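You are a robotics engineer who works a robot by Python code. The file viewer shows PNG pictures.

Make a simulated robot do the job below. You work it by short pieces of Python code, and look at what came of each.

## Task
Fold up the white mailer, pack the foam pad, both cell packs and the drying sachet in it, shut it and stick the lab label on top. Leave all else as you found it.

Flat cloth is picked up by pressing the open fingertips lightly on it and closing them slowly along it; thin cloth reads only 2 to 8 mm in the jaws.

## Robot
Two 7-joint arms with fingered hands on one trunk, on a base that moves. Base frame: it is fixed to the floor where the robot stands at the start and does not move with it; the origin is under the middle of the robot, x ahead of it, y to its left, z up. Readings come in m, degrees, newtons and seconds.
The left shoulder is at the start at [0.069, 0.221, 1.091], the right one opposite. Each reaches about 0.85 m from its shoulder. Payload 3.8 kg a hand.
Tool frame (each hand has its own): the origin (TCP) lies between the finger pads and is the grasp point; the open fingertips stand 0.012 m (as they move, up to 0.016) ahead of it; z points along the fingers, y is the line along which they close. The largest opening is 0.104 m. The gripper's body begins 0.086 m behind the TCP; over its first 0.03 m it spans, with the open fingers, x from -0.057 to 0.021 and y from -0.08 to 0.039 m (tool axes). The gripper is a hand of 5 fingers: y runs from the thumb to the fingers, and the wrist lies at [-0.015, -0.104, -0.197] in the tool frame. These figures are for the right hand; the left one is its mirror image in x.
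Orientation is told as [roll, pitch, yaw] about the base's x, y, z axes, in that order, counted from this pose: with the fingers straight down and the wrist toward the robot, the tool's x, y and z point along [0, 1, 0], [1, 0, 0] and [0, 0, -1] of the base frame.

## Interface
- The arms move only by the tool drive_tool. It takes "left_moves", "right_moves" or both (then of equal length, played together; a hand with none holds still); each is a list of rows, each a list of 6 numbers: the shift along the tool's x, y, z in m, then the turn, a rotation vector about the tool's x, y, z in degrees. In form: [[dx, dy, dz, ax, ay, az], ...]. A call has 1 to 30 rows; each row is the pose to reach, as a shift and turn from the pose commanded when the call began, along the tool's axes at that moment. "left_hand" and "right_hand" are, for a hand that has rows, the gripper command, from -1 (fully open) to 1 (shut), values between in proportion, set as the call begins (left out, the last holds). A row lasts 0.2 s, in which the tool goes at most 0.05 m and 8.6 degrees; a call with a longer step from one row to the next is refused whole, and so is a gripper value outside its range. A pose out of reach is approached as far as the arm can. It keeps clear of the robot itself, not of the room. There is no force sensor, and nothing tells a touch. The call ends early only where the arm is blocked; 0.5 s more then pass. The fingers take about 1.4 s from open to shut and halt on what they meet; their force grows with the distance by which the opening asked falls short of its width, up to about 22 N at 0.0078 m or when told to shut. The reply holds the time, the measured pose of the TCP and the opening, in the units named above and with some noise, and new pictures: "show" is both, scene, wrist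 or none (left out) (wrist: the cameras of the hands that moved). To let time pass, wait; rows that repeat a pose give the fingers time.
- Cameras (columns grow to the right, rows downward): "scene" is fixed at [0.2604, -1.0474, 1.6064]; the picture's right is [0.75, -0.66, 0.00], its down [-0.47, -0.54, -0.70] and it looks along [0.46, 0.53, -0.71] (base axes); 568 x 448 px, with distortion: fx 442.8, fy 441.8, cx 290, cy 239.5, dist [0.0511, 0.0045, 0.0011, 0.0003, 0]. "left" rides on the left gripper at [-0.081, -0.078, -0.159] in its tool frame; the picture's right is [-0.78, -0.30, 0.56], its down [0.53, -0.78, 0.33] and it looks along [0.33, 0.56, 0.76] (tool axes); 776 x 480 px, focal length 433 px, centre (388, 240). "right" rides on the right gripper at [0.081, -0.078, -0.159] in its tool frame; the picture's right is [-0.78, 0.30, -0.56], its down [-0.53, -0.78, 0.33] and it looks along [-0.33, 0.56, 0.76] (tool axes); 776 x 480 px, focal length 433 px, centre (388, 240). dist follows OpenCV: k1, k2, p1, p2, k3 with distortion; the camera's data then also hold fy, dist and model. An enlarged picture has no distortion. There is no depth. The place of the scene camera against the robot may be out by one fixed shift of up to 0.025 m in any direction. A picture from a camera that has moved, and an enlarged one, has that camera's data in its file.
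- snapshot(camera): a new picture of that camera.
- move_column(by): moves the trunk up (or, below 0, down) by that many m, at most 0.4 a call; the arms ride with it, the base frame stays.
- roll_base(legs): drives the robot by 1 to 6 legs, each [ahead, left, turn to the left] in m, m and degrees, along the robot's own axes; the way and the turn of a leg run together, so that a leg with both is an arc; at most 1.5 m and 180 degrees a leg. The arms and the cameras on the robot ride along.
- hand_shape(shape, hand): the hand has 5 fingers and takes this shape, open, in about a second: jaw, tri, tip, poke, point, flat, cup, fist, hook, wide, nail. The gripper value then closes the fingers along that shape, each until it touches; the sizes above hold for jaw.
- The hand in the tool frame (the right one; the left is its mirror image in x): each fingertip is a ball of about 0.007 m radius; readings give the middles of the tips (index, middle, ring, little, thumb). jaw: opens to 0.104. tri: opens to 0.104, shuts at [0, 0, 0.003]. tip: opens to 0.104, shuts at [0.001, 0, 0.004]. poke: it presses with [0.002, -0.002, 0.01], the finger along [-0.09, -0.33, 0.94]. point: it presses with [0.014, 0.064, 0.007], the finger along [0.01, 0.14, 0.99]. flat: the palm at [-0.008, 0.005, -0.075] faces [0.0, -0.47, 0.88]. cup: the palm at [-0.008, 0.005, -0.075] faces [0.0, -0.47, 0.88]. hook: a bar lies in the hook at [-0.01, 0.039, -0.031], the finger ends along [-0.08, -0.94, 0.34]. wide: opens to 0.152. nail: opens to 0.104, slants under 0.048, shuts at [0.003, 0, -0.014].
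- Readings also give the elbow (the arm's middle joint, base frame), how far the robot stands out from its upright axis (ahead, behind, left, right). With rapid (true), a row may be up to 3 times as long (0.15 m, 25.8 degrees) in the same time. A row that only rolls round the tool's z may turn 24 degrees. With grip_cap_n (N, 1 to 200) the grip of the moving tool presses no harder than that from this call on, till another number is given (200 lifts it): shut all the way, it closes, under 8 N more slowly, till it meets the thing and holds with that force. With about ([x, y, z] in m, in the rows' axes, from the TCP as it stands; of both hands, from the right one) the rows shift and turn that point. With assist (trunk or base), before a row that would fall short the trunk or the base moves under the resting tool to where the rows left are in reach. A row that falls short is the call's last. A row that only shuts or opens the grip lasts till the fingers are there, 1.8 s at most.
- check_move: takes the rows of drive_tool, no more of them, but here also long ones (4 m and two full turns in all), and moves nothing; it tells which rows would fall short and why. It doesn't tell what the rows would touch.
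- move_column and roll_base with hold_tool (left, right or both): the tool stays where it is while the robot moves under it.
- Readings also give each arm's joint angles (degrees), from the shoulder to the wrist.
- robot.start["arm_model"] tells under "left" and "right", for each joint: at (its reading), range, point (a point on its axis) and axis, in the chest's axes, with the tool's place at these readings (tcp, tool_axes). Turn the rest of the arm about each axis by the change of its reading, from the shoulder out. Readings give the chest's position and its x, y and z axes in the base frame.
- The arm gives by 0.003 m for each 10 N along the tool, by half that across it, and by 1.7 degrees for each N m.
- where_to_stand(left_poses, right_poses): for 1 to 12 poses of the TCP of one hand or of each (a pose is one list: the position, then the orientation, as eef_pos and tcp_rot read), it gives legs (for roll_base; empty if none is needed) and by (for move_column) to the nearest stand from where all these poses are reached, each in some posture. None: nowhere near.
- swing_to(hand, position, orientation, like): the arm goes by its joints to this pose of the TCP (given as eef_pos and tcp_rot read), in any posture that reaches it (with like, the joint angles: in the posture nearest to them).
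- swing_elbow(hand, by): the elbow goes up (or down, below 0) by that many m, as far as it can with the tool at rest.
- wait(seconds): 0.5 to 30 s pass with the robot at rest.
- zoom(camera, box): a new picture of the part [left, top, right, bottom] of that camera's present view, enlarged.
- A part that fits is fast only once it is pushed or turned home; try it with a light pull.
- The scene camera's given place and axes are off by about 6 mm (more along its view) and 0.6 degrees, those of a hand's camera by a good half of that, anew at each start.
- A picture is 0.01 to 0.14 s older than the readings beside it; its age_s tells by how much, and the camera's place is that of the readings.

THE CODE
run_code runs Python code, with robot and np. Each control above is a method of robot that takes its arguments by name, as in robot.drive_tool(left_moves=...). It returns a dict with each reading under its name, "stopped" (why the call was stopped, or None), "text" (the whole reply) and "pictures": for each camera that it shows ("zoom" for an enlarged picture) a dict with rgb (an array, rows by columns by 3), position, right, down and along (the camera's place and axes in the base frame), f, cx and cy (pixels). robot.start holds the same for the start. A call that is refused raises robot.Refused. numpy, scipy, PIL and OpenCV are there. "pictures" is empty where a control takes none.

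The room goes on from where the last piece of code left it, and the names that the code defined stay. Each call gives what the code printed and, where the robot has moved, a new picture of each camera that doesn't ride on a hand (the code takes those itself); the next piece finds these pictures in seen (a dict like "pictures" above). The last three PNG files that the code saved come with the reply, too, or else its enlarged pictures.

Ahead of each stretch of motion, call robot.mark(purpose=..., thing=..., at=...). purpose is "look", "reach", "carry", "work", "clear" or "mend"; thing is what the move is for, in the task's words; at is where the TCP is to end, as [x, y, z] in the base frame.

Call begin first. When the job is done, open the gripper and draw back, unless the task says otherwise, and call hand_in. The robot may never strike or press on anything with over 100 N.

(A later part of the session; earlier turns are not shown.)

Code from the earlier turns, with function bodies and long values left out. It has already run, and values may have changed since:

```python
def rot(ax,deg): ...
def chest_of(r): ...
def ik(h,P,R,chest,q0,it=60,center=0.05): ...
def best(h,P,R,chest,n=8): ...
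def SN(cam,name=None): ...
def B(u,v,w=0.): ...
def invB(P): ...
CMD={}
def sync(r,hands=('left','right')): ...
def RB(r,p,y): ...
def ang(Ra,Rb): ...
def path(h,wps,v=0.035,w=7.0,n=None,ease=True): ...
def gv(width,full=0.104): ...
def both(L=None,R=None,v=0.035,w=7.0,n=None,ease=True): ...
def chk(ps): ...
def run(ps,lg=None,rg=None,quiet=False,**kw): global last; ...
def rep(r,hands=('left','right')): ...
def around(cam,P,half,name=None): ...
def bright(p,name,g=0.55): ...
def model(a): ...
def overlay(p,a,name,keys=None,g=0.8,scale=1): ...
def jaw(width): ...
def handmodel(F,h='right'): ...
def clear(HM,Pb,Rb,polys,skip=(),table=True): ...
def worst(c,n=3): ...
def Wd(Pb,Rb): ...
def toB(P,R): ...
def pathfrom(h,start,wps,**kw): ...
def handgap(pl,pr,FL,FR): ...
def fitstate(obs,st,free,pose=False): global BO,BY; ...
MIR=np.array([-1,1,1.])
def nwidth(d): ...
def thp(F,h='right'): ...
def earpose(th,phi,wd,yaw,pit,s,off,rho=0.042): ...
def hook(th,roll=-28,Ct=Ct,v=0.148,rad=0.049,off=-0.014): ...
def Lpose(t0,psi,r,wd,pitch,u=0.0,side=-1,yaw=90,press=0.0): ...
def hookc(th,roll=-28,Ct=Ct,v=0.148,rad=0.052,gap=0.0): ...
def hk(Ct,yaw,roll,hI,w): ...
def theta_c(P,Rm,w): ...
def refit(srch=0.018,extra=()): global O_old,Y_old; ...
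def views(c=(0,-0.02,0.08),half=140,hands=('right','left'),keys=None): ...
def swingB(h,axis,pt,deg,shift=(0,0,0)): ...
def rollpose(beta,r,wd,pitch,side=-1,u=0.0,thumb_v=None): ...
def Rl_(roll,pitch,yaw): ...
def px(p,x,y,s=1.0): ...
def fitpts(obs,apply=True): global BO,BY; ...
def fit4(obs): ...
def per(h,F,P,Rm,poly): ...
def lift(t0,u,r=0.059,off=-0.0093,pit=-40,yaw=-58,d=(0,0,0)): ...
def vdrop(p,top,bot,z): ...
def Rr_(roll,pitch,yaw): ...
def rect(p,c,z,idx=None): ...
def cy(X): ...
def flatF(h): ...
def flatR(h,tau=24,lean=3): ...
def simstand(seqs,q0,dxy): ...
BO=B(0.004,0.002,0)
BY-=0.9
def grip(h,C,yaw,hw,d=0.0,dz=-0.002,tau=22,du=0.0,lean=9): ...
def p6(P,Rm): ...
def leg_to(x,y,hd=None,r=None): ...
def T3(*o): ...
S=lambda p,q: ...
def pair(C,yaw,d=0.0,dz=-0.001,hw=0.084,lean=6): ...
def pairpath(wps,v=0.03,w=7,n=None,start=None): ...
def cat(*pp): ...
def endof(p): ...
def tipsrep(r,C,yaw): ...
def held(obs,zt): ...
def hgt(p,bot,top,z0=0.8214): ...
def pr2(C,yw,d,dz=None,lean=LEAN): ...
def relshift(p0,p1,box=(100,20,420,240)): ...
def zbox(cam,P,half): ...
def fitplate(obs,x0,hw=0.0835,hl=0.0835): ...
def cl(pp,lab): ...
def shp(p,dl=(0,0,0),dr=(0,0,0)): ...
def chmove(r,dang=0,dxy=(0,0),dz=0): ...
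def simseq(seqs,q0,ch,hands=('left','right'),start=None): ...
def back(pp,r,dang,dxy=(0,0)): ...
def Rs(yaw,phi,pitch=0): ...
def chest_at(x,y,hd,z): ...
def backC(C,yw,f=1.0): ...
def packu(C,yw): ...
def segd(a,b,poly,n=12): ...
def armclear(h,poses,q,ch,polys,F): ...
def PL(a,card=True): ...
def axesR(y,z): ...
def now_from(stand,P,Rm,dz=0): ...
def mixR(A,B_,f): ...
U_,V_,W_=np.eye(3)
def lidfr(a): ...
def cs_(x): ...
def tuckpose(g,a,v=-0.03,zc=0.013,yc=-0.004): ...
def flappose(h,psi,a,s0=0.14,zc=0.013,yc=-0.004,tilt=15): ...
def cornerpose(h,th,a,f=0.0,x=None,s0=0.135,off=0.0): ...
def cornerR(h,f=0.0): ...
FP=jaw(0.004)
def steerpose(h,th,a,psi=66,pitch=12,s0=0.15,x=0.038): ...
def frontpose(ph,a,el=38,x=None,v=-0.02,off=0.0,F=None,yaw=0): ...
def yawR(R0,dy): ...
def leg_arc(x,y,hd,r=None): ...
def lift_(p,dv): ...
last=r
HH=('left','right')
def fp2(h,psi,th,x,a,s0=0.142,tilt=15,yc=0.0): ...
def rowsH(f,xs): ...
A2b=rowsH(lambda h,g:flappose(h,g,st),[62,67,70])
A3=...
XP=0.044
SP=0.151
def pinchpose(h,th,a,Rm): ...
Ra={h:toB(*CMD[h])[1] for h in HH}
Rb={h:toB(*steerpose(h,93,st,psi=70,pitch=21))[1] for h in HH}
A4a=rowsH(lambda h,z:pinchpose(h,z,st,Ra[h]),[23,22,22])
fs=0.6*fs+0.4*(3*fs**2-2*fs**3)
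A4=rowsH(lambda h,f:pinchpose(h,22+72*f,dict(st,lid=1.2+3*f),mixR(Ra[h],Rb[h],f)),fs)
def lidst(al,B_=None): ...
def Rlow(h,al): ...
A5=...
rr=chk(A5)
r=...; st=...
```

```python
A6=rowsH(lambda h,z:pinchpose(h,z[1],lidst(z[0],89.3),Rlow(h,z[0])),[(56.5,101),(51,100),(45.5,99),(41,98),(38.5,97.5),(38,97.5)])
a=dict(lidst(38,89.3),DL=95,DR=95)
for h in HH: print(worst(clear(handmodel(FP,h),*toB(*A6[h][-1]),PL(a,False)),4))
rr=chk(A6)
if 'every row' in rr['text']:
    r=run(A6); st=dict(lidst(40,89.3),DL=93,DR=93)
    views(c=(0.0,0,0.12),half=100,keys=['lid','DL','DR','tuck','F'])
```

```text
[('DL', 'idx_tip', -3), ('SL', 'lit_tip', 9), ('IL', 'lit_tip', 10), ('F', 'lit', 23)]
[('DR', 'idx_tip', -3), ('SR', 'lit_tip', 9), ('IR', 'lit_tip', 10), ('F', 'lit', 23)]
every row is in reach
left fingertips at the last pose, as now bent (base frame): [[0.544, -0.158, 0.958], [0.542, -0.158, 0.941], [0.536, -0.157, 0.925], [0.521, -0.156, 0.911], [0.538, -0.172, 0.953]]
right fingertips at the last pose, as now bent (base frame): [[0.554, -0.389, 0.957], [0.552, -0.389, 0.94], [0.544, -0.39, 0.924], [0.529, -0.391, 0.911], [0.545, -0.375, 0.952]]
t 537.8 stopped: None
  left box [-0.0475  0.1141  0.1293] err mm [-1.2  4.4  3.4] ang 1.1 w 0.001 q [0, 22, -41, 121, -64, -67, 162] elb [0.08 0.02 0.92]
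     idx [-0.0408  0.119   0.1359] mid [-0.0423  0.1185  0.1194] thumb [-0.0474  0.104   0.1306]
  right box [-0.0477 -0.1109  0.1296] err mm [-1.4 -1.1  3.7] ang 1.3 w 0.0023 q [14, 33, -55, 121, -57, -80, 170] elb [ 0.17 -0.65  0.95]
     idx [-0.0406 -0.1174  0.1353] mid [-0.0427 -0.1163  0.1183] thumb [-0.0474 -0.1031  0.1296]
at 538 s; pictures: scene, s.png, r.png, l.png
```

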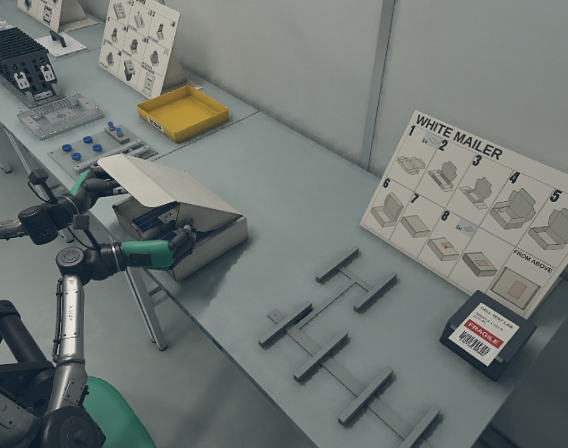

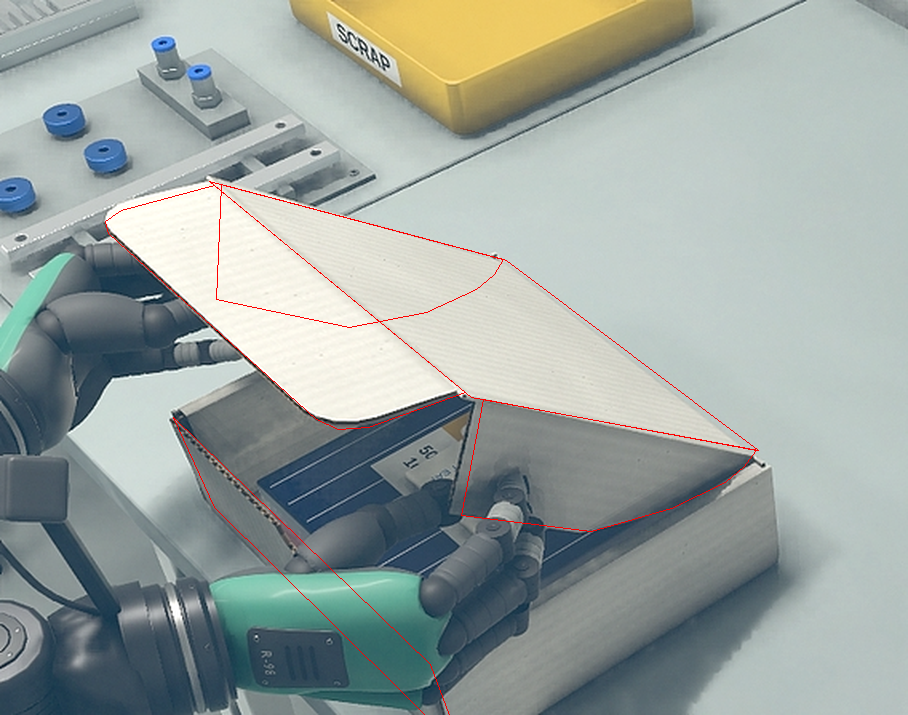

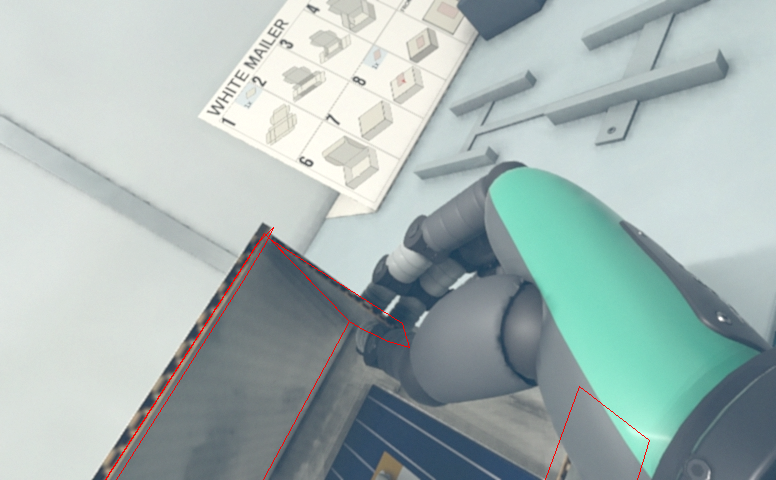

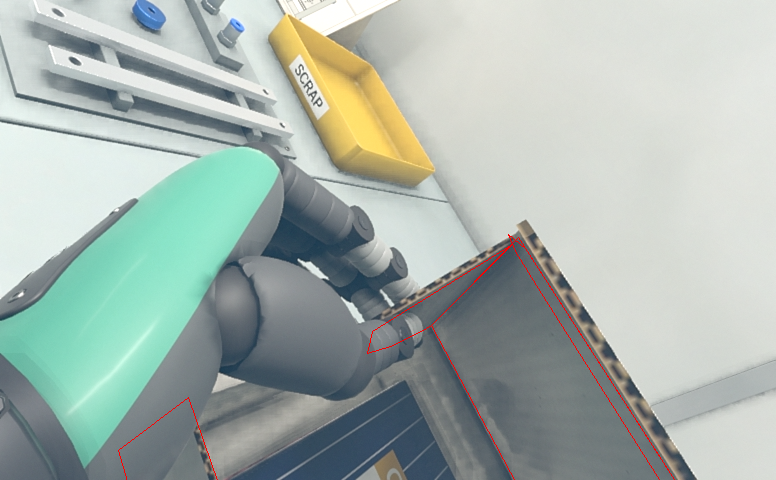

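```python
ps=around('scene',B(0.0,0,0.12),100)
st=fitstate([(ps,px(ps,468,397,1.6),'lid',1),(ps,px(ps,209,179,1.6),'lid',2),(ps,px(ps,753,457,1.6),'lid',0),(ps,px(ps,316,416,1.6),'tuck',3),(ps,px(ps,110,230,1.6),'tuck',4)],st,['B','lid','tuck'])
WV=0.042; FV=jaw(WV); EL=30; VV=-0.015
def vpose(al,ph,x=None,off=0.0,h='left',F=None,el=None,yaw=0):
    F=F or FV; a=dict(st,lid=180-st['B']-al); H,d,n=lidfr(a); c,s=cs_(ph); t=d*c-n*s; m=n*c+d*s; ce,se=cs_(el or EL); Rm=rot([0,0,1],yaw)@axesR([ce,0,se],[se,0,-ce]); M_=MIR if h=='left' else 1; tp=thp(F,h)
    gap=min((Rm@(np.array(F[k][-1])*M_-tp))@n for k in('idx','mid','ring','lit')); xc=(gap-0.0085+0.0093*c)/s
    x=xc if x is None else x
    T=H+0.199*d+V_*VV+t*x+m*(0.0093+off); return Wd(T-Rm@tp,Rm),x,xc
for al,ph,x in((40,30,0.045),(40,60,0.045),(38,85,0.044),(33,100,None),(26,105,None),(20,107,None),(16,105,None),(12.5,100,None)):
    p,x,xc=vpose(al,ph,x); a=dict(st,lid=180-st['B']-al,tuck=ph,DL=90,DR=90)
    print(al,ph,round(x,3),round(xc,3),np.round(invB(p[0]),3),worst(clear(handmodel(FV,'left'),*toB(*p),PL(a,False)),3),np.round(model(a)['tuck'][3],3))
V0=vpose(40,st['tuck'],0.045,off=0.02)[0]
PL0=CMD['left']; PR0=CMD['right']
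wL=[lift_(PL0,[-0.035,0.008,0.003]),lift_((PL0[0],mixR(PL0[1],V0[1],0.15)),[-0.085,0.022,0.03]),(B(-0.125,0.10,0.235),mixR(PL0[1],V0[1],0.55)),(B(-0.085,0.02,0.265),mixR(PL0[1],V0[1],0.9)),V0]
RLb=RB(0,0,0)@np.eye(3); RLb=axesR([np.sin(np.radians(35)),0,np.cos(np.radians(35))],[np.cos(np.radians(35)),0,-np.sin(np.radians(35))]); RLb=rot([0,0,1],2)@RLb
PK=(np.array([0.62,-0.63,0.965]),RLb)
wR=[lift_(PR0,[-0.035,-0.008,0.003]),lift_((PR0[0],mixR(PR0[1],RLb,0.12)),[-0.08,-0.04,0.015]),(B(-0.08,-0.25,0.15),mixR(PR0[1],RLb,0.55)),PK]
N=19; p0={h:[CMD[h]]*1 for h in HH}
PS=cat(p0,{'left':path('left',wL,n=N),'right':path('right',wR,n=N)})
for h in PS:
    o,q=armclear(h,PS[h],np.array(last[h+'_joint angles']),chest_of(last),PL(st,False),jaw(0.04)); print(h,[x_[0] for x_ in o],min(x_[1] for x_ in o),np.round(q))
    print(max(ang(a_[1],b_[1]) for a_,b_ in zip(PS[h][:-1],PS[h][1:])),max(np.linalg.norm(a_[0]-b_[0]) for a_,b_ in zip(PS[h][:-1],PS[h][1:])))
print(handgap([toB(*p) for p in PS['left']],[toB(*p) for p in PS['right']],FV,FV))
rr=chk(PS)
```

```text
{'F': 87, 'B': 90.9, 'BR': 90, 'FR': 90, 'SR': 90, 'IR': 180, 'BL': 90, 'FL': 90, 'SL': 90, 'IL': 180, 'tuck': 30.3, 'lid': 48.5, 'DL': 93, 'DR': 93} res [ 0.7 -1.1 -0.5 -0.1  1.6 -2.4 -0.8  0.2 -2.   0. ]
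40 30 0.045 0.105 [-0.071 -0.015  0.228] [('tuck', 'th_tip', 0), ('lid', 'mid_tip', 36), ('DR', 'idx_tip', 97)] [-0.114 -0.093  0.206]
40 60 0.045 0.056 [-0.074 -0.015  0.205] [('tuck', 'th_tip', 0), ('lid', 'mid_tip', 12), ('DR', 'idx_tip', 88)] [-0.111 -0.093  0.173]
38 85 0.044 0.044 [-0.07  -0.015  0.18 ] [('tuck', 'th_tip', 0), ('lid', 'mid_tip', 0), ('DL', 'lit_tip', 81)] [-0.099 -0.093  0.143]
33 100 0.04 0.04 [-0.067 -0.015  0.158] [('lid', 'mid_tip', 0), ('tuck', 'th_tip', 0), ('F', 'th_tip', 67)] [-0.091 -0.093  0.117]
26 105 0.036 0.036 [-0.071 -0.015  0.137] [('lid', 'mid_tip', 0), ('tuck', 'th_tip', 0), ('F', 'th_tip', 45)] [-0.09  -0.093  0.092]
20 107 0.033 0.033 [-0.074 -0.015  0.119] [('lid', 'mid_tip', 0), ('tuck', 'th_tip', 0), ('F', 'th_tip', 27)] [-0.09  -0.093  0.072]
16 105 0.03 0.03 [-0.077 -0.015  0.109] [('lid', 'mid_tip', 0), ('tuck', 'th_tip', 0), ('F', 'th_tip', 16)] [-0.092 -0.093  0.059]
12.5 100 0.028 0.028 [-0.081 -0.015  0.1  ] [('tuck', 'th_tip', 0), ('lid', 'mid_tip', 0), ('F', 'th_tip', 7)] [-0.097 -0.093  0.047]
left [('DL', 'idx_tip', 13), ('DL', 'th_tip', 16), ('DL', 'th_tip', 22), ('DL', 'idx_tip', 34), ('DL', 'idx_tip', 50), ('tuck', 'idx_tip', 47), ('tuck', 'idx_tip', 34), ('tuck', 'idx_tip', 23), ('tuck', 'idx_tip', 15), ('tuck', 'idx_tip', 16), ('tuck', 'th_tip', 20), ('tuck', 'th_tip', 22), ('tuck', 'th_tip', 19), ('tuck', 'th_tip', 18), ('tuck', 'th_tip', 20), ('tuck', 'th_tip', 23), ('tuck', 'th_tip', 28), ('tuck', 'th_tip', 30), ('tuck', 'th_tip', 24), ('tuck', 'th_tip', 18)] (124, 'tuck') [ 28.  -3. -45. 128. -31. -94.  32.]
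6.162838612458334 0.02143669323864257
right [('DR', 'idx_tip', 13), ('DR', 'th_tip', 16), ('DR', 'th_tip', 21), ('DR', 'th_tip', 34), ('DR', 'th_tip', 55), ('DR', 'th_tip', 57), ('DR', 'th_tip', 58), ('DR', 'th_tip', 64), ('DR', 'th_tip', 74), ('DR', 'th_tip', 86), ('DR', 'th_tip', 100), ('DR', 'th_tip', 116), ('table', 'wrist_tip', 120), ('table', 'wrist_tip', 120), ('table', 'th_tip', 119), ('table', 'th_tip', 117), ('table', 'th_tip', 115), ('table', 'th_tip', 114), ('table', 'th_tip', 113), ('table', 'th_tip', 112)] (124, 'tuck') [-12.  40.   7. 114. -30. -11.  70.]
5.923794360279295 0.024994129939395357
((69, 'wrist_tip', 'wrist_tip'), 0)
left hand would fall short: row 7, 8, 9, 10, 11, 12, 13, 14, 15, 16, 17, 18, 19 (row 7: joint 4 at its end (1 is at the shoulder); short by 0.004 m and 1.0 degrees; another posture of the arm reaches the last pose; with assist the robot looks for a place from which the rows are in reach)
left fingertips at the last pose, as now bent (base frame): [[0.528, -0.295, 1.073], [0.528, -0.278, 1.073], [0.525, -0.261, 1.076], [0.515, -0.246, 1.086], [0.515, -0.289, 1.066]]
right fingertips at the last pose, as now bent (base frame): [[0.626, -0.623, 0.972], [0.626, -0.64, 0.971], [0.622, -0.657, 0.974], [0.611, -0.672, 0.977], [0.616, -0.629, 0.959]]
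at 538 s; pictures: scene, 1222_zoom.png
```

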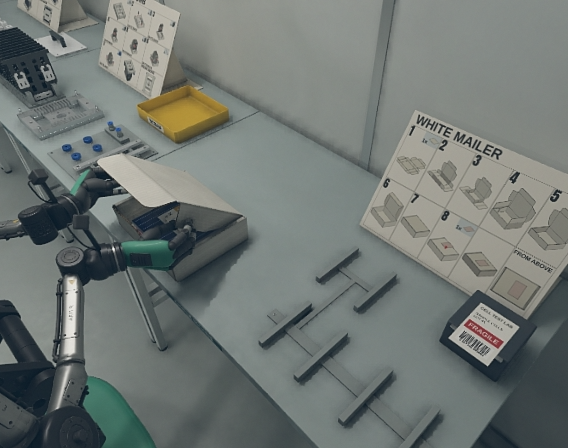

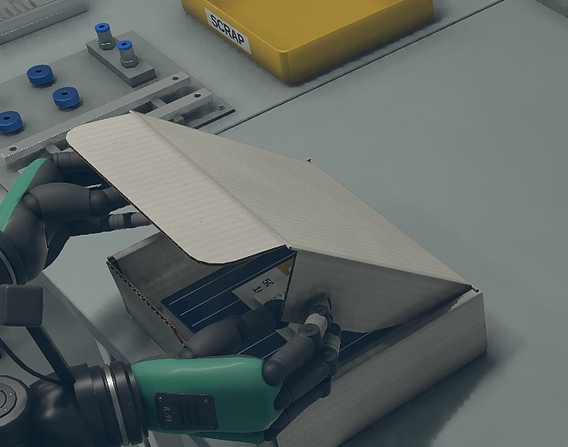

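```python
chH=chest_at(0.0567,-0.292,1.9,1.333)
def mkL():
    PL0=CMD['left']
    return [lift_(PL0,[-0.032,0.008,0.003]),lift_((PL0[0],mixR(PL0[1],V0[1],0.15)),[-0.042,0.06,0.03]),(B(-0.075,0.16,0.235),mixR(PL0[1],V0[1],0.55)),(B(-0.07,0.07,0.27),mixR(PL0[1],V0[1],0.9)),V0]
def mkR():
    PR0=CMD['right']
    return [lift_(PR0,[-0.032,-0.008,0.003]),lift_((PR0[0],mixR(PR0[1],RLb,0.12)),[-0.045,-0.06,0.015]),(B(-0.06,-0.25,0.15),mixR(PR0[1],RLb,0.55)),PK]
PS={'left':path('left',mkL(),n=17),'right':path('right',mkR(),n=17)}
PV=[vpose(al,ph,x)[0] for al,ph,x in((40,30,0.045),(40,60,0.045),(38,85,0.044),(26,105,None),(12.5,100,None))]
for h in PS:
    q=np.array(last[h+'_joint angles'])
    for _ in range(3): q,e,mg,pts=ik(h,*CMD[h],chH,q)
    o,q=armclear(h,PS[h]+(PV if h=='left' else []),q,chH,PL(st,False),jaw(0.04)); print(h,[x_[0][2] for x_ in o],[x_[2] for x_ in o],max(x_[3] for x_ in o),np.round(q))
for sx in((0.16,-0.60,0),(0.13,-0.55,0)):
    print(best('right',np.array([0.785,-0.938,0.893]),RLb,chest_at(*sx,1.333),n=6)[:2])
```

```text
left [15, 12, 23, 38, 40, 32, 26, 24, 28, 19, 20, 27, 34, 38, 30, 24, 18, -1, -9, -8, -9, 1] [0, 0, 2, 14, 27, 26, 23, 20, 17, 16, 15, 15, 16, 18, 22, 25, 29, 31, 33, 35, 36, 36] 50 [  7.  13. -54.  97. -45. -59.  72.]
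right [15, 13, 22, 38, 47, 59, 72, 86, 101, 117, 115, 115, 118, 116, 114, 113, 112] [0, 0, 0, 0, 1, 5, 9, 12, 16, 19, 21, 22, 23, 24, 24, 24, 24] 50 [  8.  53. -42.  83. -90. -34. 148.]
[(40, array([ 37.,  35., -79.,  42.,  84.,  44.,  -6.]), array([ 0.32, -0.97,  1.14])), (40, array([ 21.,  25., -29.,  42.,  31.,  32.,   6.]), array([ 0.29, -0.93,  1.1 ]))]
[]
at 538 s; pictures: none, as the robot has not moved
```

```python
VV=-0.025; V0=vpose(40.5,st['tuck'],0.045,off=0.02)[0]
def mkL():
    PL0=CMD['left']; Ro_=rot([0,0,1],-22)
    return [lift_((PL0[0],rot([0,0,1],-4)@PL0[1]),[-0.03,0.008,0.002]),lift_((PL0[0],rot([0,0,1],-14)@mixR(PL0[1],V0[1],0.1)),[-0.034,0.058,0.012]),(B(-0.015,0.175,0.205),Ro_@mixR(PL0[1],V0[1],0.5)),(B(-0.012,0.11,0.268),rot([0,0,1],-8)@mixR(PL0[1],V0[1],0.85)),(B(-0.045,0.02,0.265),V0[1]),V0]
PS=cat({h:[CMD[h]] for h in HH},{'left':path('left',mkL(),n=19),'right':path('right',mkR(),n=19)})
PV=[vpose(al,ph,x)[0] for al,ph,x in((40,30,0.045),(40,60,0.045),(38,85,0.044),(26,105,None),(12.5,100,None))]
for h in PS:
    o,q=armclear(h,PS[h],np.array(last[h+'_joint angles']),chest_of(last),PL(st,False),jaw(0.042)); print(h,[x_[0][2] for x_ in o],[x_[2] for x_ in o],max(x_[3] for x_ in o),np.round(q))
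    print(max(ang(a_[1],b_[1]) for a_,b_ in zip(PS[h][:-1],PS[h][1:])),max(np.linalg.norm(a_[0]-b_[0]) for a_,b_ in zip(PS[h][:-1],PS[h][1:])))
rr=chk({'left':PS['left']+PV,'right':PS['right']+[PS['right'][-1]]*5})
```

```text
left [14, 16, 12, 17, 33, 31, 31, 32, 34, 37, 37, 28, 26, 35, 47, 44, 41, 38, 28, 20] [17, 18, 14, 11, 9, 9, 9, 9, 10, 12, 12, 10, 9, 9, 10, 10, 12, 14, 12, 12] 0 [  47.   11.  -56.  126.  -15. -103.   52.]
7.478836766616414 0.03348462734327319
right [14, 16, 15, 17, 35, 42, 51, 61, 73, 86, 100, 114, 115, 115, 117, 116, 114, 113, 112, 111] [13, 17, 17, 14, 10, 10, 10, 10, 10, 10, 11, 11, 14, 16, 18, 21, 23, 26, 28, 30] 0 [-12.  40.   7. 114. -30. -11.  70.]
5.869507484288216 0.024723639174608375
every row is in reach
left fingertips at the last pose, as now bent (base frame): [[0.516, -0.305, 0.924], [0.516, -0.288, 0.924], [0.513, -0.271, 0.928], [0.503, -0.257, 0.938], [0.503, -0.3, 0.918]]
right fingertips at the last pose, as now bent (base frame): [[0.626, -0.623, 0.972], [0.626, -0.64, 0.971], [0.622, -0.657, 0.974], [0.611, -0.672, 0.977], [0.616, -0.629, 0.959]]
at 538 s; pictures: scene
```

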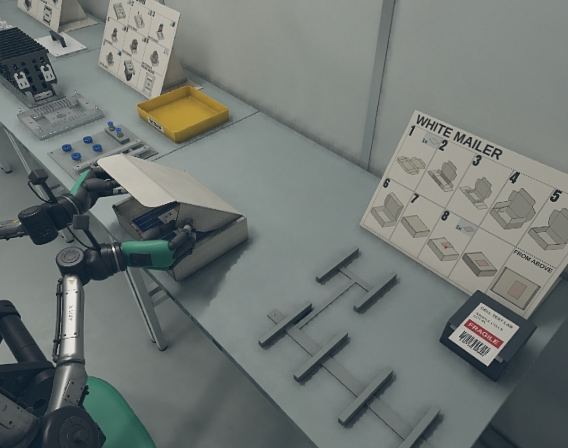

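```python
robot.mark(purpose='clear',thing='dust flaps of the white mailer',at=PK[0].tolist())
r=run({h:[lift_(CMD[h],[0,0,0.001]),lift_(CMD[h],[-0.002,0,0.002])] for h in HH},lg=gv(WV),rg=gv(WV),grip_cap_n=200)
ps=around('scene',B(0.0,0,0.12),100); overlay(ps,st,'s.png',scale=1.6,keys=['lid','DR','tuck'])
```

```text
t 538.7 stopped: None
  left box [-0.0486  0.1117  0.1305] err mm [-0.3  1.9  2.6] ang 0.4 w 0.0118 q [0, 22, -41, 122, -64, -67, 162] elb [0.08 0.02 0.92]
     idx [-0.0394  0.1223  0.1366] mid [-0.042   0.1235  0.1192] thumb [-0.0504  0.0978  0.131 ]
  right box [-0.0503 -0.1087  0.1302] err mm [-2.   1.1  2.3] ang 0.6 w 0.0143 q [14, 33, -55, 121, -57, -80, 169] elb [ 0.16 -0.65  0.95]
     idx [-0.041  -0.1214  0.1354] mid [-0.0429 -0.1215  0.1188] thumb [-0.0524 -0.0944  0.13  ]
at 539 s; pictures: scene, s.png
```

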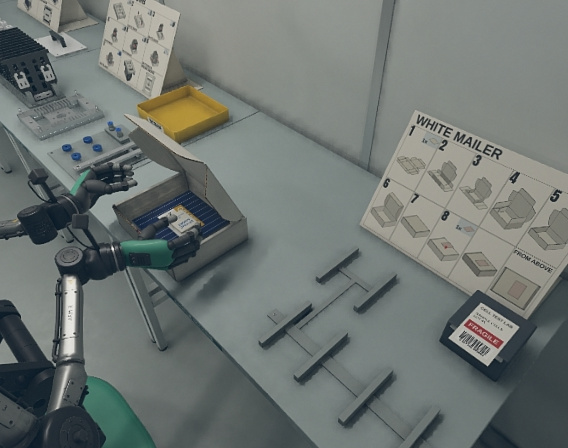

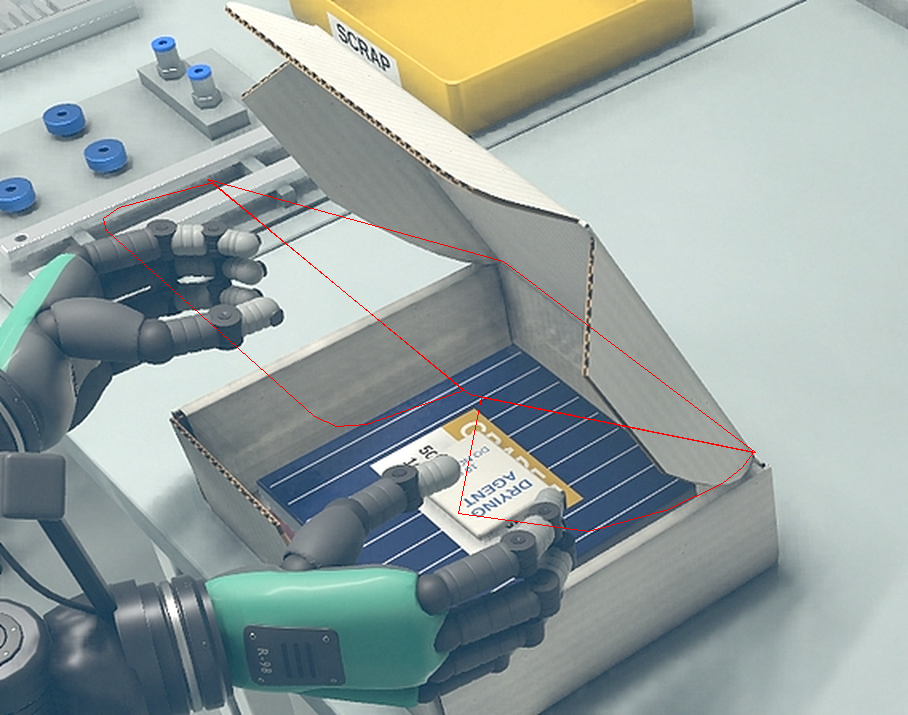

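```python
ps=around('scene',B(0.04,0,0.16),100); pr=SN('right'); pl=SN('left')
st=dict(st,B=89,lid=22,DL=54,DR=54,tuck=30)
overlay(ps,st,'s.png',scale=1.6,keys=['lid','DR','DL','tuck']); overlay(pl,st,'l.png',keys=['lid','DR','DL','tuck']); overlay(pr,st,'r.png',keys=['lid','DR','DL','tuck'])
```

```text
at 539 s; pictures: s.png, l.png, r.png
```

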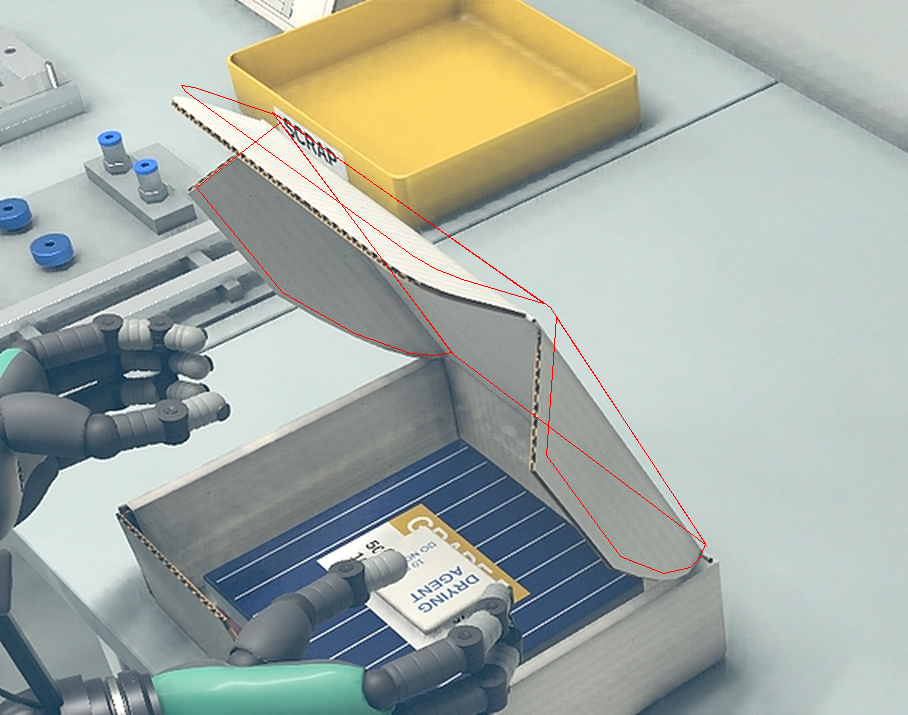

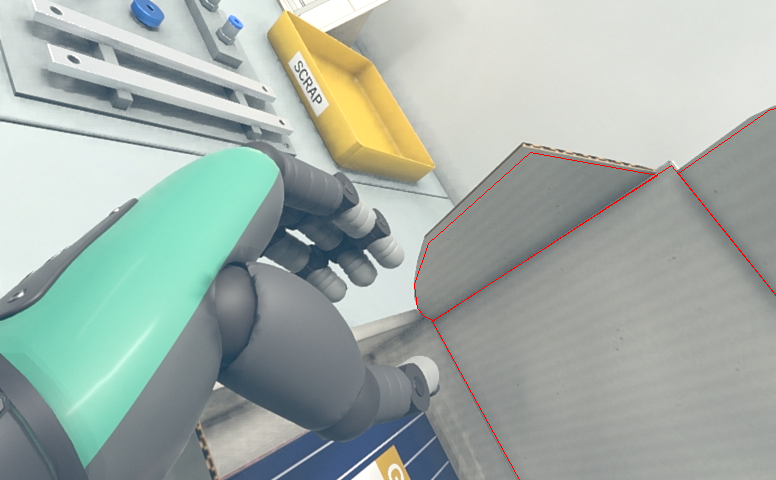

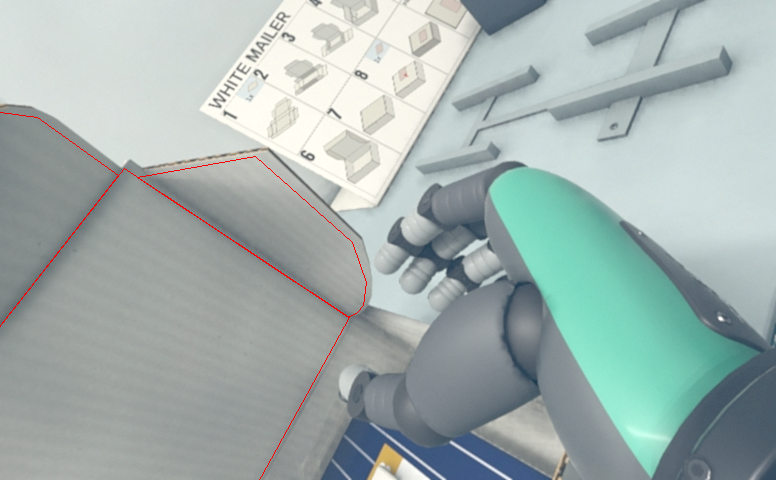

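```python
obs=[(ps,px(ps,536,320,1.6),'lid',1),(ps,px(ps,533,470,1.6),'DR',5),(ps,px(ps,190,190,1.6),'DL',5),(ps,px(ps,612,569,1.6),'DR',4),(ps,px(ps,281,294,1.6),'DL',4),(pl,(524,143),'DL',5),(pl,(669,161),'lid',2),(pr,(268,149),'DR',5),(pr,(128,162),'lid',1),(ps,px(ps,720,563,1.6),'SR',2),(ps,px(ps,121,508,1.6),'SL',1),(ps,px(ps,410,280,1.6),'tuck',3),(ps,px(ps,178,105,1.6),'tuck',4)]
st=fitstate(obs,st,['B','lid','DL','DR','tuck'],pose=True); print(BO,BY,'alpha',180-st['B']-st['lid'])
overlay(ps,st,'s.png',scale=1.6,keys=['lid','DR','DL','tuck','SR','F'])
```

```text
pose change [-2.5884 -2.1919 -0.75  ]
{'F': 87, 'B': 90.9, 'BR': 90, 'FR': 90, 'SR': 90, 'IR': 180, 'BL': 90, 'FL': 90, 'SL': 90, 'IL': 180, 'tuck': 31.2, 'lid': 21.1, 'DL': 49.7, 'DR': 53.4} res [ 0.2  0.5  0.6  0.3  0.3 -0.3  0.2  0.2 -0.7 -0.8  1.   3.7  2.3  5.  -1.   1.1  1.   0.8 -1.9 -0.8  0.4 -0.1 -6.6 -2.8 -2.2  0.2]
[ 0.5851 -0.2745  0.8244] 1.558838089196352 alpha 68.0
at 539 s; pictures: s.png
```

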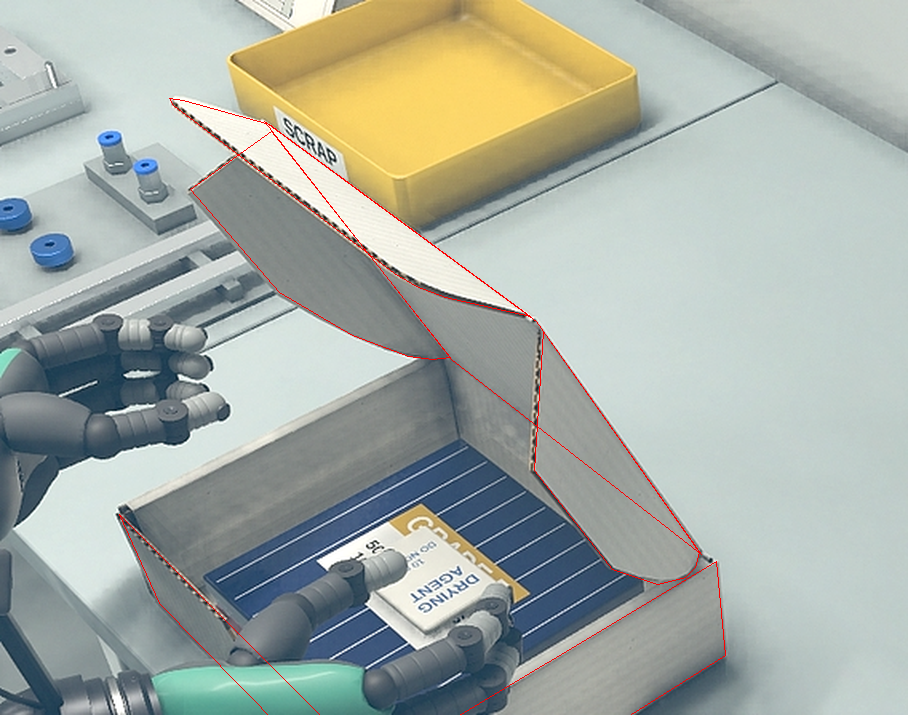

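```python
def lidst(al,B_=90.5): return dict(st,B=B_,lid=180-B_-al)
def pinch2(h,th,al,Rm,yc=0.0,back=0.0):
    sg=1 if h=='left' else -1; H,d,n=lidfr(lidst(al)); c,s=cs_(th); t=sg*V_*c-n*s
    return Wd(H+SP*d+sg*V_*0.1145+t*XP-Rm@np.array([0,yc,0.003+back]),Rm)
def Rin(h,th,al):
    sg=1 if h=='left' else -1; H,d,n=lidfr(lidst(al)); c,s=cs_(th); t=sg*V_*c-n*s; m=n*c+sg*V_*s; c2,s2=cs_(28); return axesR(m,-t*c2-d*s2)
TH0={'left':st['DL'],'right':st['DR']}; YC={'left':0.0055,'right':0.0}
Ri={h:Rin(h,TH0[h],68) for h in HH}
def Rlow(h,al): return toB(*steerpose(h,93,st,psi=68,pitch=21-13*(89.6-al)/47.6))[1]
C1={h:[pinch2(h,TH0[h],68,Ri[h],back=0.05),pinch2(h,TH0[h],68,Ri[h])] for h in HH}
C2=rowsH(lambda h,z:pinch2(h,z[1]+(TH0[h]-52)*(1-z[2]),z[0],mixR(Ri[h],Rlow(h,z[0]),z[2]),yc=YC[h]),[(70,54,0.1),(73,64,0.3),(75,77,0.55),(75,90,0.8),(74,99,1),(71,102,1)])
C3=rowsH(lambda h,z:pinch2(h,z[1],z[0],Rlow(h,z[0]),yc=YC[h]),[(66,102),(60,102),(53.5,101),(47,99),(41.5,96),(38.5,92),(37.5,89)])
VV=0.05; YV=-8
def vp(al,ph,x=None,off=0.0,**k): return vpose(al,ph,x,off,yaw=YV,**k)
st_=st; st=dict(st,B=90.5); V0=vp(39,31,0.045,off=0.02)[0]; V1=vp(39,55,0.045)[0]; PV=[vp(al,ph,x)[0] for al,ph,x in((39,30,0.045),(39,60,0.045),(37,85,0.044),(26,105,None),(12.5,100,None))]; st=st_
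PL0=C3['left'][-1]
wL=[lift_((PL0[0],rot([0,0,1],-3)@PL0[1]),[-0.03,0.012,0.002]),lift_((PL0[0],rot([0,0,1],-10)@mixR(PL0[1],V0[1],0.1)),[-0.036,0.06,0.012]),(B(-0.04,0.17,0.205),rot([0,0,1],-12)@mixR(PL0[1],V0[1],0.5)),(B(-0.04,0.115,0.258),rot([0,0,1],-4)@mixR(PL0[1],V0[1],0.88)),V0]
C4=pathfrom('left',PL0,wL,n=15)
chB=chest_at(-0.018,-0.294,1.9,1.2046); a39=dict(lidst(39),DL=89,DR=89)
for h in HH:
    q=np.array(last[h+'_joint angles']); print(h)
    stt=(CMD[h][0]+[-0.075,-0.002,0],CMD[h][1]); ap=pathfrom(h,stt,C1[h],n=8)
    o,q=armclear(h,ap,q,chB,PL(st,False),jaw(0.042)); print('  in',[x_[0] for x_ in o],min(x_[2] for x_ in o),max(x_[3] for x_ in o))
    o,q=armclear(h,C2[h]+C3[h],q,chB,PL(st,False),jaw(0.01)); print('  steer',[x_[2] for x_ in o],max(x_[3] for x_ in o),np.round(q))
    if h=='left':
        o,q=armclear(h,C4+PV,q,chB,PL(a39,False),FV); print('  V',[x_[0][2] for x_ in o],[x_[2] for x_ in o],max(x_[3] for x_ in o),np.round(q))
print(handgap([toB(*p) for p in C2['left']+C3['left']],[toB(*p) for p in C2['right']+C3['right']],FP,FP))
print(handgap([toB(*p) for p in C4+[V1]],[toB(*C3['right'][-1])]*16,FV,FP))
```

```text
left
  in [('SL', 'lit_tip', 36), ('SL', 'lit_tip', 52), ('DL', 'idx_tip', 56), ('DL', 'idx_tip', 36), ('DL', 'idx_tip', 27), ('DL', 'idx_tip', 25), ('DL', 'th_tip', 19), ('DL', 'th_tip', 19)] 21 0
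  steer [27, 25, 24, 23, 22, 23, 23, 23, 22, 21, 21, 20, 20] 0 [ -3.  -3. -20. 110. -66. -39. 146.]
  V [17, 16, 30, 34, 33, 33, 33, 34, 26, 22, 26, 33, 33, 26, 20, 1, -10, -7, -10, -6] [20, 23, 21, 20, 19, 19, 20, 21, 20, 19, 19, 20, 19, 19, 19, 19, 19, 21, 24, 25] 0 [ 35.  35. -56. 119. -11. -65.  62.]
right
  in [('SR', 'lit_tip', 33), ('SR', 'lit_tip', 50), ('DR', 'idx_tip', 54), ('DR', 'idx_tip', 35), ('DR', 'idx_tip', 27), ('DR', 'idx_tip', 24), ('DR', 'th_tip', 19), ('DR', 'th_tip', 19)] 17 0
  steer [26, 25, 24, 23, 22, 23, 23, 23, 22, 21, 21, 20, 20] 0 [ -3.  -3. -20. 110. -66. -39. 146.]
((73, 'wrist_tip', 'wrist_tip'), 5)
((61, 'cam', 'cam'), 15)
at 539 s; pictures: none, as the robot has not moved
```

```python
robot.mark(purpose='mend',thing='dust flaps of the white mailer',at=C1['right'][-1][0].tolist())
r=robot.roll_base(legs=[[-0.075,0,0]]); last=r; print(r['stopped'],r['robot x, y, heading']); sync(r)
if not r['stopped']:
    PS=both(C1['left'],C1['right'],n=8); rr=chk(cat(PS,C2,C3))
    if 'every row' in rr['text']:
        r=run(PS); views(c=(0.03,0,0.16),half=100,keys=['lid','DL','DR','tuck'])
```

```text
None [-0.0117, -0.2961, 2.3]
every row is in reach
left fingertips at the last pose, as now bent (base frame): [[0.544, -0.14, 0.955], [0.542, -0.14, 0.938], [0.537, -0.139, 0.921], [0.525, -0.132, 0.908], [0.523, -0.193, 0.951]]
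right fingertips at the last pose, as now bent (base frame): [[0.555, -0.417, 0.955], [0.553, -0.417, 0.938], [0.547, -0.418, 0.922], [0.534, -0.426, 0.909], [0.53, -0.365, 0.952]]
t 543.0 stopped: None
  left box [0.0091 0.1427 0.197 ] err mm [-1.7 -1.9  2. ] ang 0.2 w 0.0438 q [22, 36, -35, 110, -37, -42, 145] elb [0.1  0.09 0.97]
     idx [0.0286 0.1607 0.2084] mid [0.0287 0.165  0.1922] thumb [-0.0057  0.1193  0.1896]
  right box [ 0.0058 -0.1414  0.1965] err mm [-3.3  0.9  2.2] ang 0.5 w 0.0428 q [29, 41, -46, 112, -39, -53, 156] elb [ 0.15 -0.69  1.  ]
     idx [ 0.0245 -0.1606  0.2076] mid [ 0.0247 -0.1641  0.191 ] thumb [-0.0089 -0.1168  0.1892]
at 543 s; pictures: scene, s.png, r.png, l.png
```

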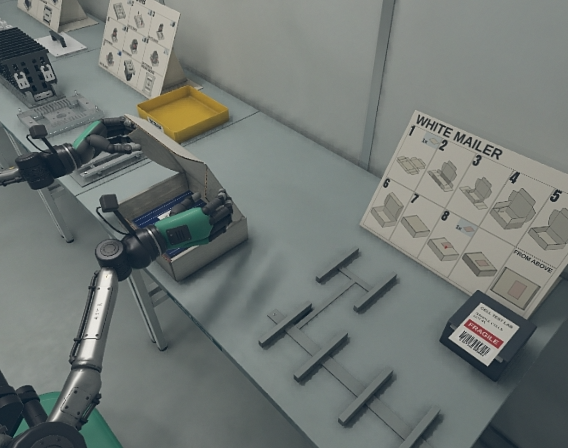

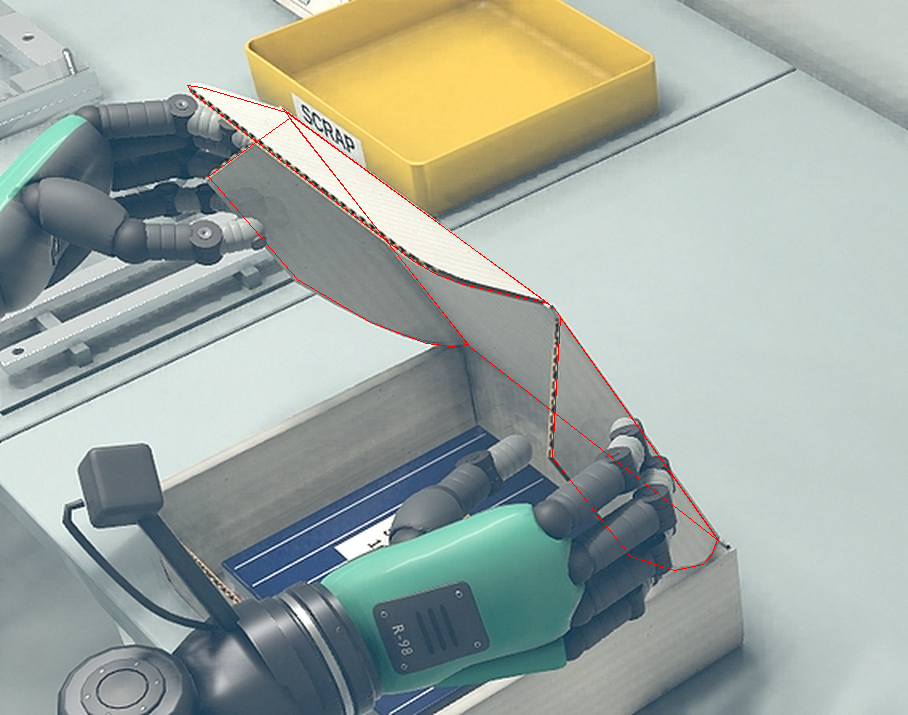

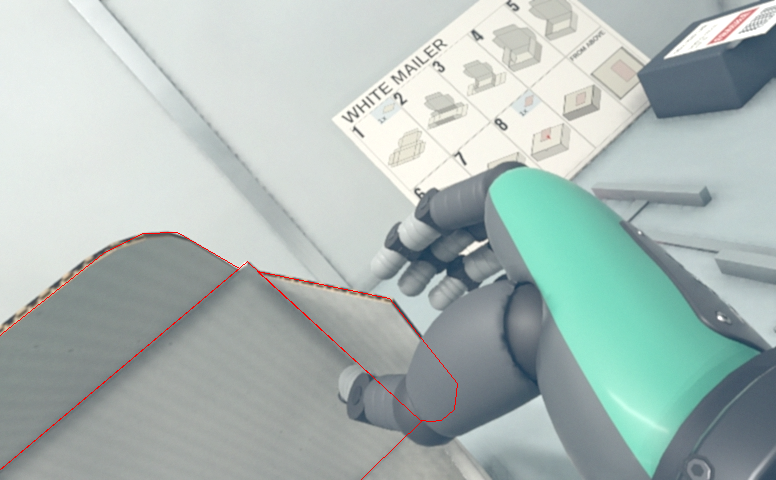

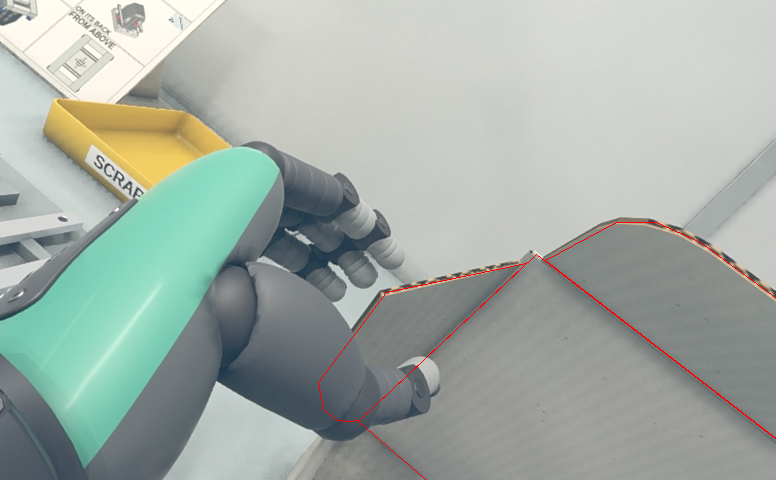

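```python
r=run({h:[lift_(CMD[h],[0.002,0,-0.001])]*3 for h in HH},lg=gv(0.014),rg=1,grip_cap_n=10,quiet=True); print(r['left_width'],r['right_width'])
robot.mark(purpose='work',thing='dust flaps and lid of the white mailer',at=C3['right'][-1][0].tolist())
r=run(cat(C2,{h:C3[h][:2] for h in HH})); st=dict(lidst(61),DL=96,DR=96)
overlay(around('scene',B(0.05,0,0.12),90),st,'s.png',scale=1.6,keys=['lid','DL','DR','tuck'])
bright(around('scene',B(0.09,-0.115,0.075),28),'z.png',0.7); bright(around('scene',B(0.09,0.115,0.075),28),'z2.png',0.7)
```

```text
0.0183 0.0181
t 546.4 stopped: None
  left box [-0.0195  0.1025  0.1797] err mm [-2.9  1.1  2.4] ang 0.3 w 0.0144 q [22, 19, -39, 113, -39, -70, 147] elb [0.11 0.01 0.94]
     idx [-0.008   0.1141  0.184 ] mid [-0.0137  0.1135  0.1671] thumb [-0.0223  0.088   0.1803]
  right box [-0.0155 -0.1117  0.1808] err mm [-0.9 -5.2  4. ] ang 0.9 w 0.0001 q [29, 26, -47, 113, -36, -76, 155] elb [ 0.16 -0.62  0.96]
     idx [-0.0078 -0.1161  0.1862] mid [-0.0111 -0.1164  0.1689] thumb [-0.0162 -0.1017  0.1801]
at 546 s; pictures: scene, s.png, z.png, z2.png
```

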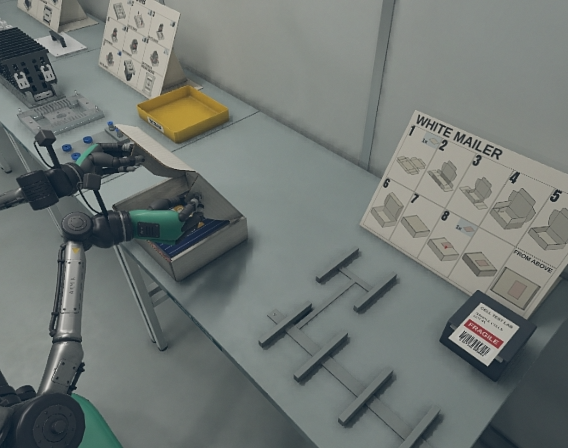

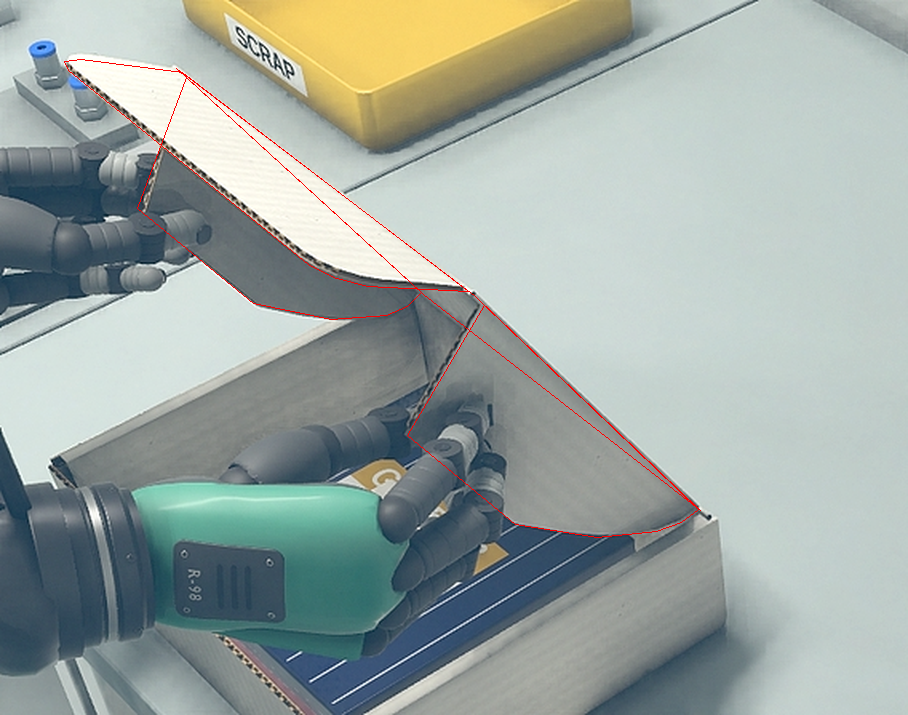

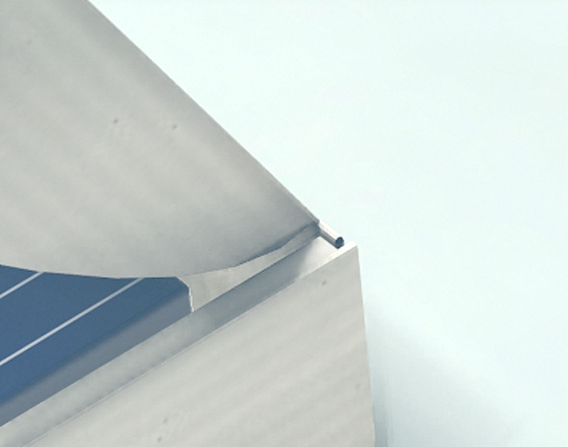

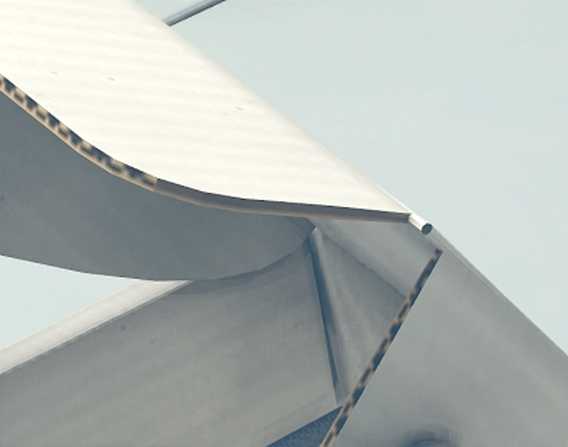

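```python
r=run({h:C3[h][2:] for h in HH},quiet=True); rep(r)
st=dict(lidst(39),DL=89,DR=90)
ps=around('scene',B(0.0,0,0.12),100); overlay(ps,st,'s0.png',scale=1.6,keys=['lid','DR','tuck'])
PS={'left':[CMD['left']]+path('left',wL,n=15)}; rr=chk(PS)
if 'every row' in rr['text'] and not r['stopped']:
    robot.mark(purpose='reach',thing='tuck flap of the white mailer',at=V0[0].tolist())
    r=run(PS,lg=gv(WV))
    ps=around('scene',B(0.0,0,0.14),100); overlay(ps,st,'s.png',scale=1.6,keys=['lid','DR','tuck'])
    pl=SN('left'); overlay(pl,st,'l.png',keys=['lid','DR','tuck','F'])
```

```text
t 547.8 stopped: None
  left box [-0.0538  0.1115  0.1246] err mm [-3.3  0.2  0. ] ang 0.2 w 0.0155 q [12, 23, -41, 111, -55, -62, 163] elb [0.06 0.02 0.93]
     idx [-0.0447  0.1221  0.1295] mid [-0.046   0.1235  0.113 ] thumb [-0.0567  0.0971  0.1248]
  right box [-0.0489 -0.1184  0.1296] err mm [-0.4 -2.   5.3] ang 0.5 w 0.0001 q [13, 24, -41, 112, -54, -64, 164] elb [ 0.09 -0.61  0.93]
     idx [-0.0414 -0.121   0.1369] mid [-0.0433 -0.1229  0.1182] thumb [-0.0501 -0.1083  0.1298]
every row is in reach
left fingertips at the last pose, as now bent (base frame): [[0.523, -0.237, 1.074], [0.526, -0.221, 1.073], [0.527, -0.204, 1.077], [0.525, -0.189, 1.089], [0.5, -0.229, 1.06]]
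t 552.0 stopped: None
  left box [-0.0711  0.0459  0.2443] err mm [-0.1 -0.9  0.3] ang 0.2 w 0.0436 q [64, 40, -62, 126, 14, -79, 64] elb [0.22 0.1  1.09]
     idx [-0.0461  0.0368  0.2551] mid [-0.0437  0.0525  0.2538] thumb [-0.0948  0.0489  0.2269]
at 552 s; pictures: scene, s0.png, s.png, l.png
```

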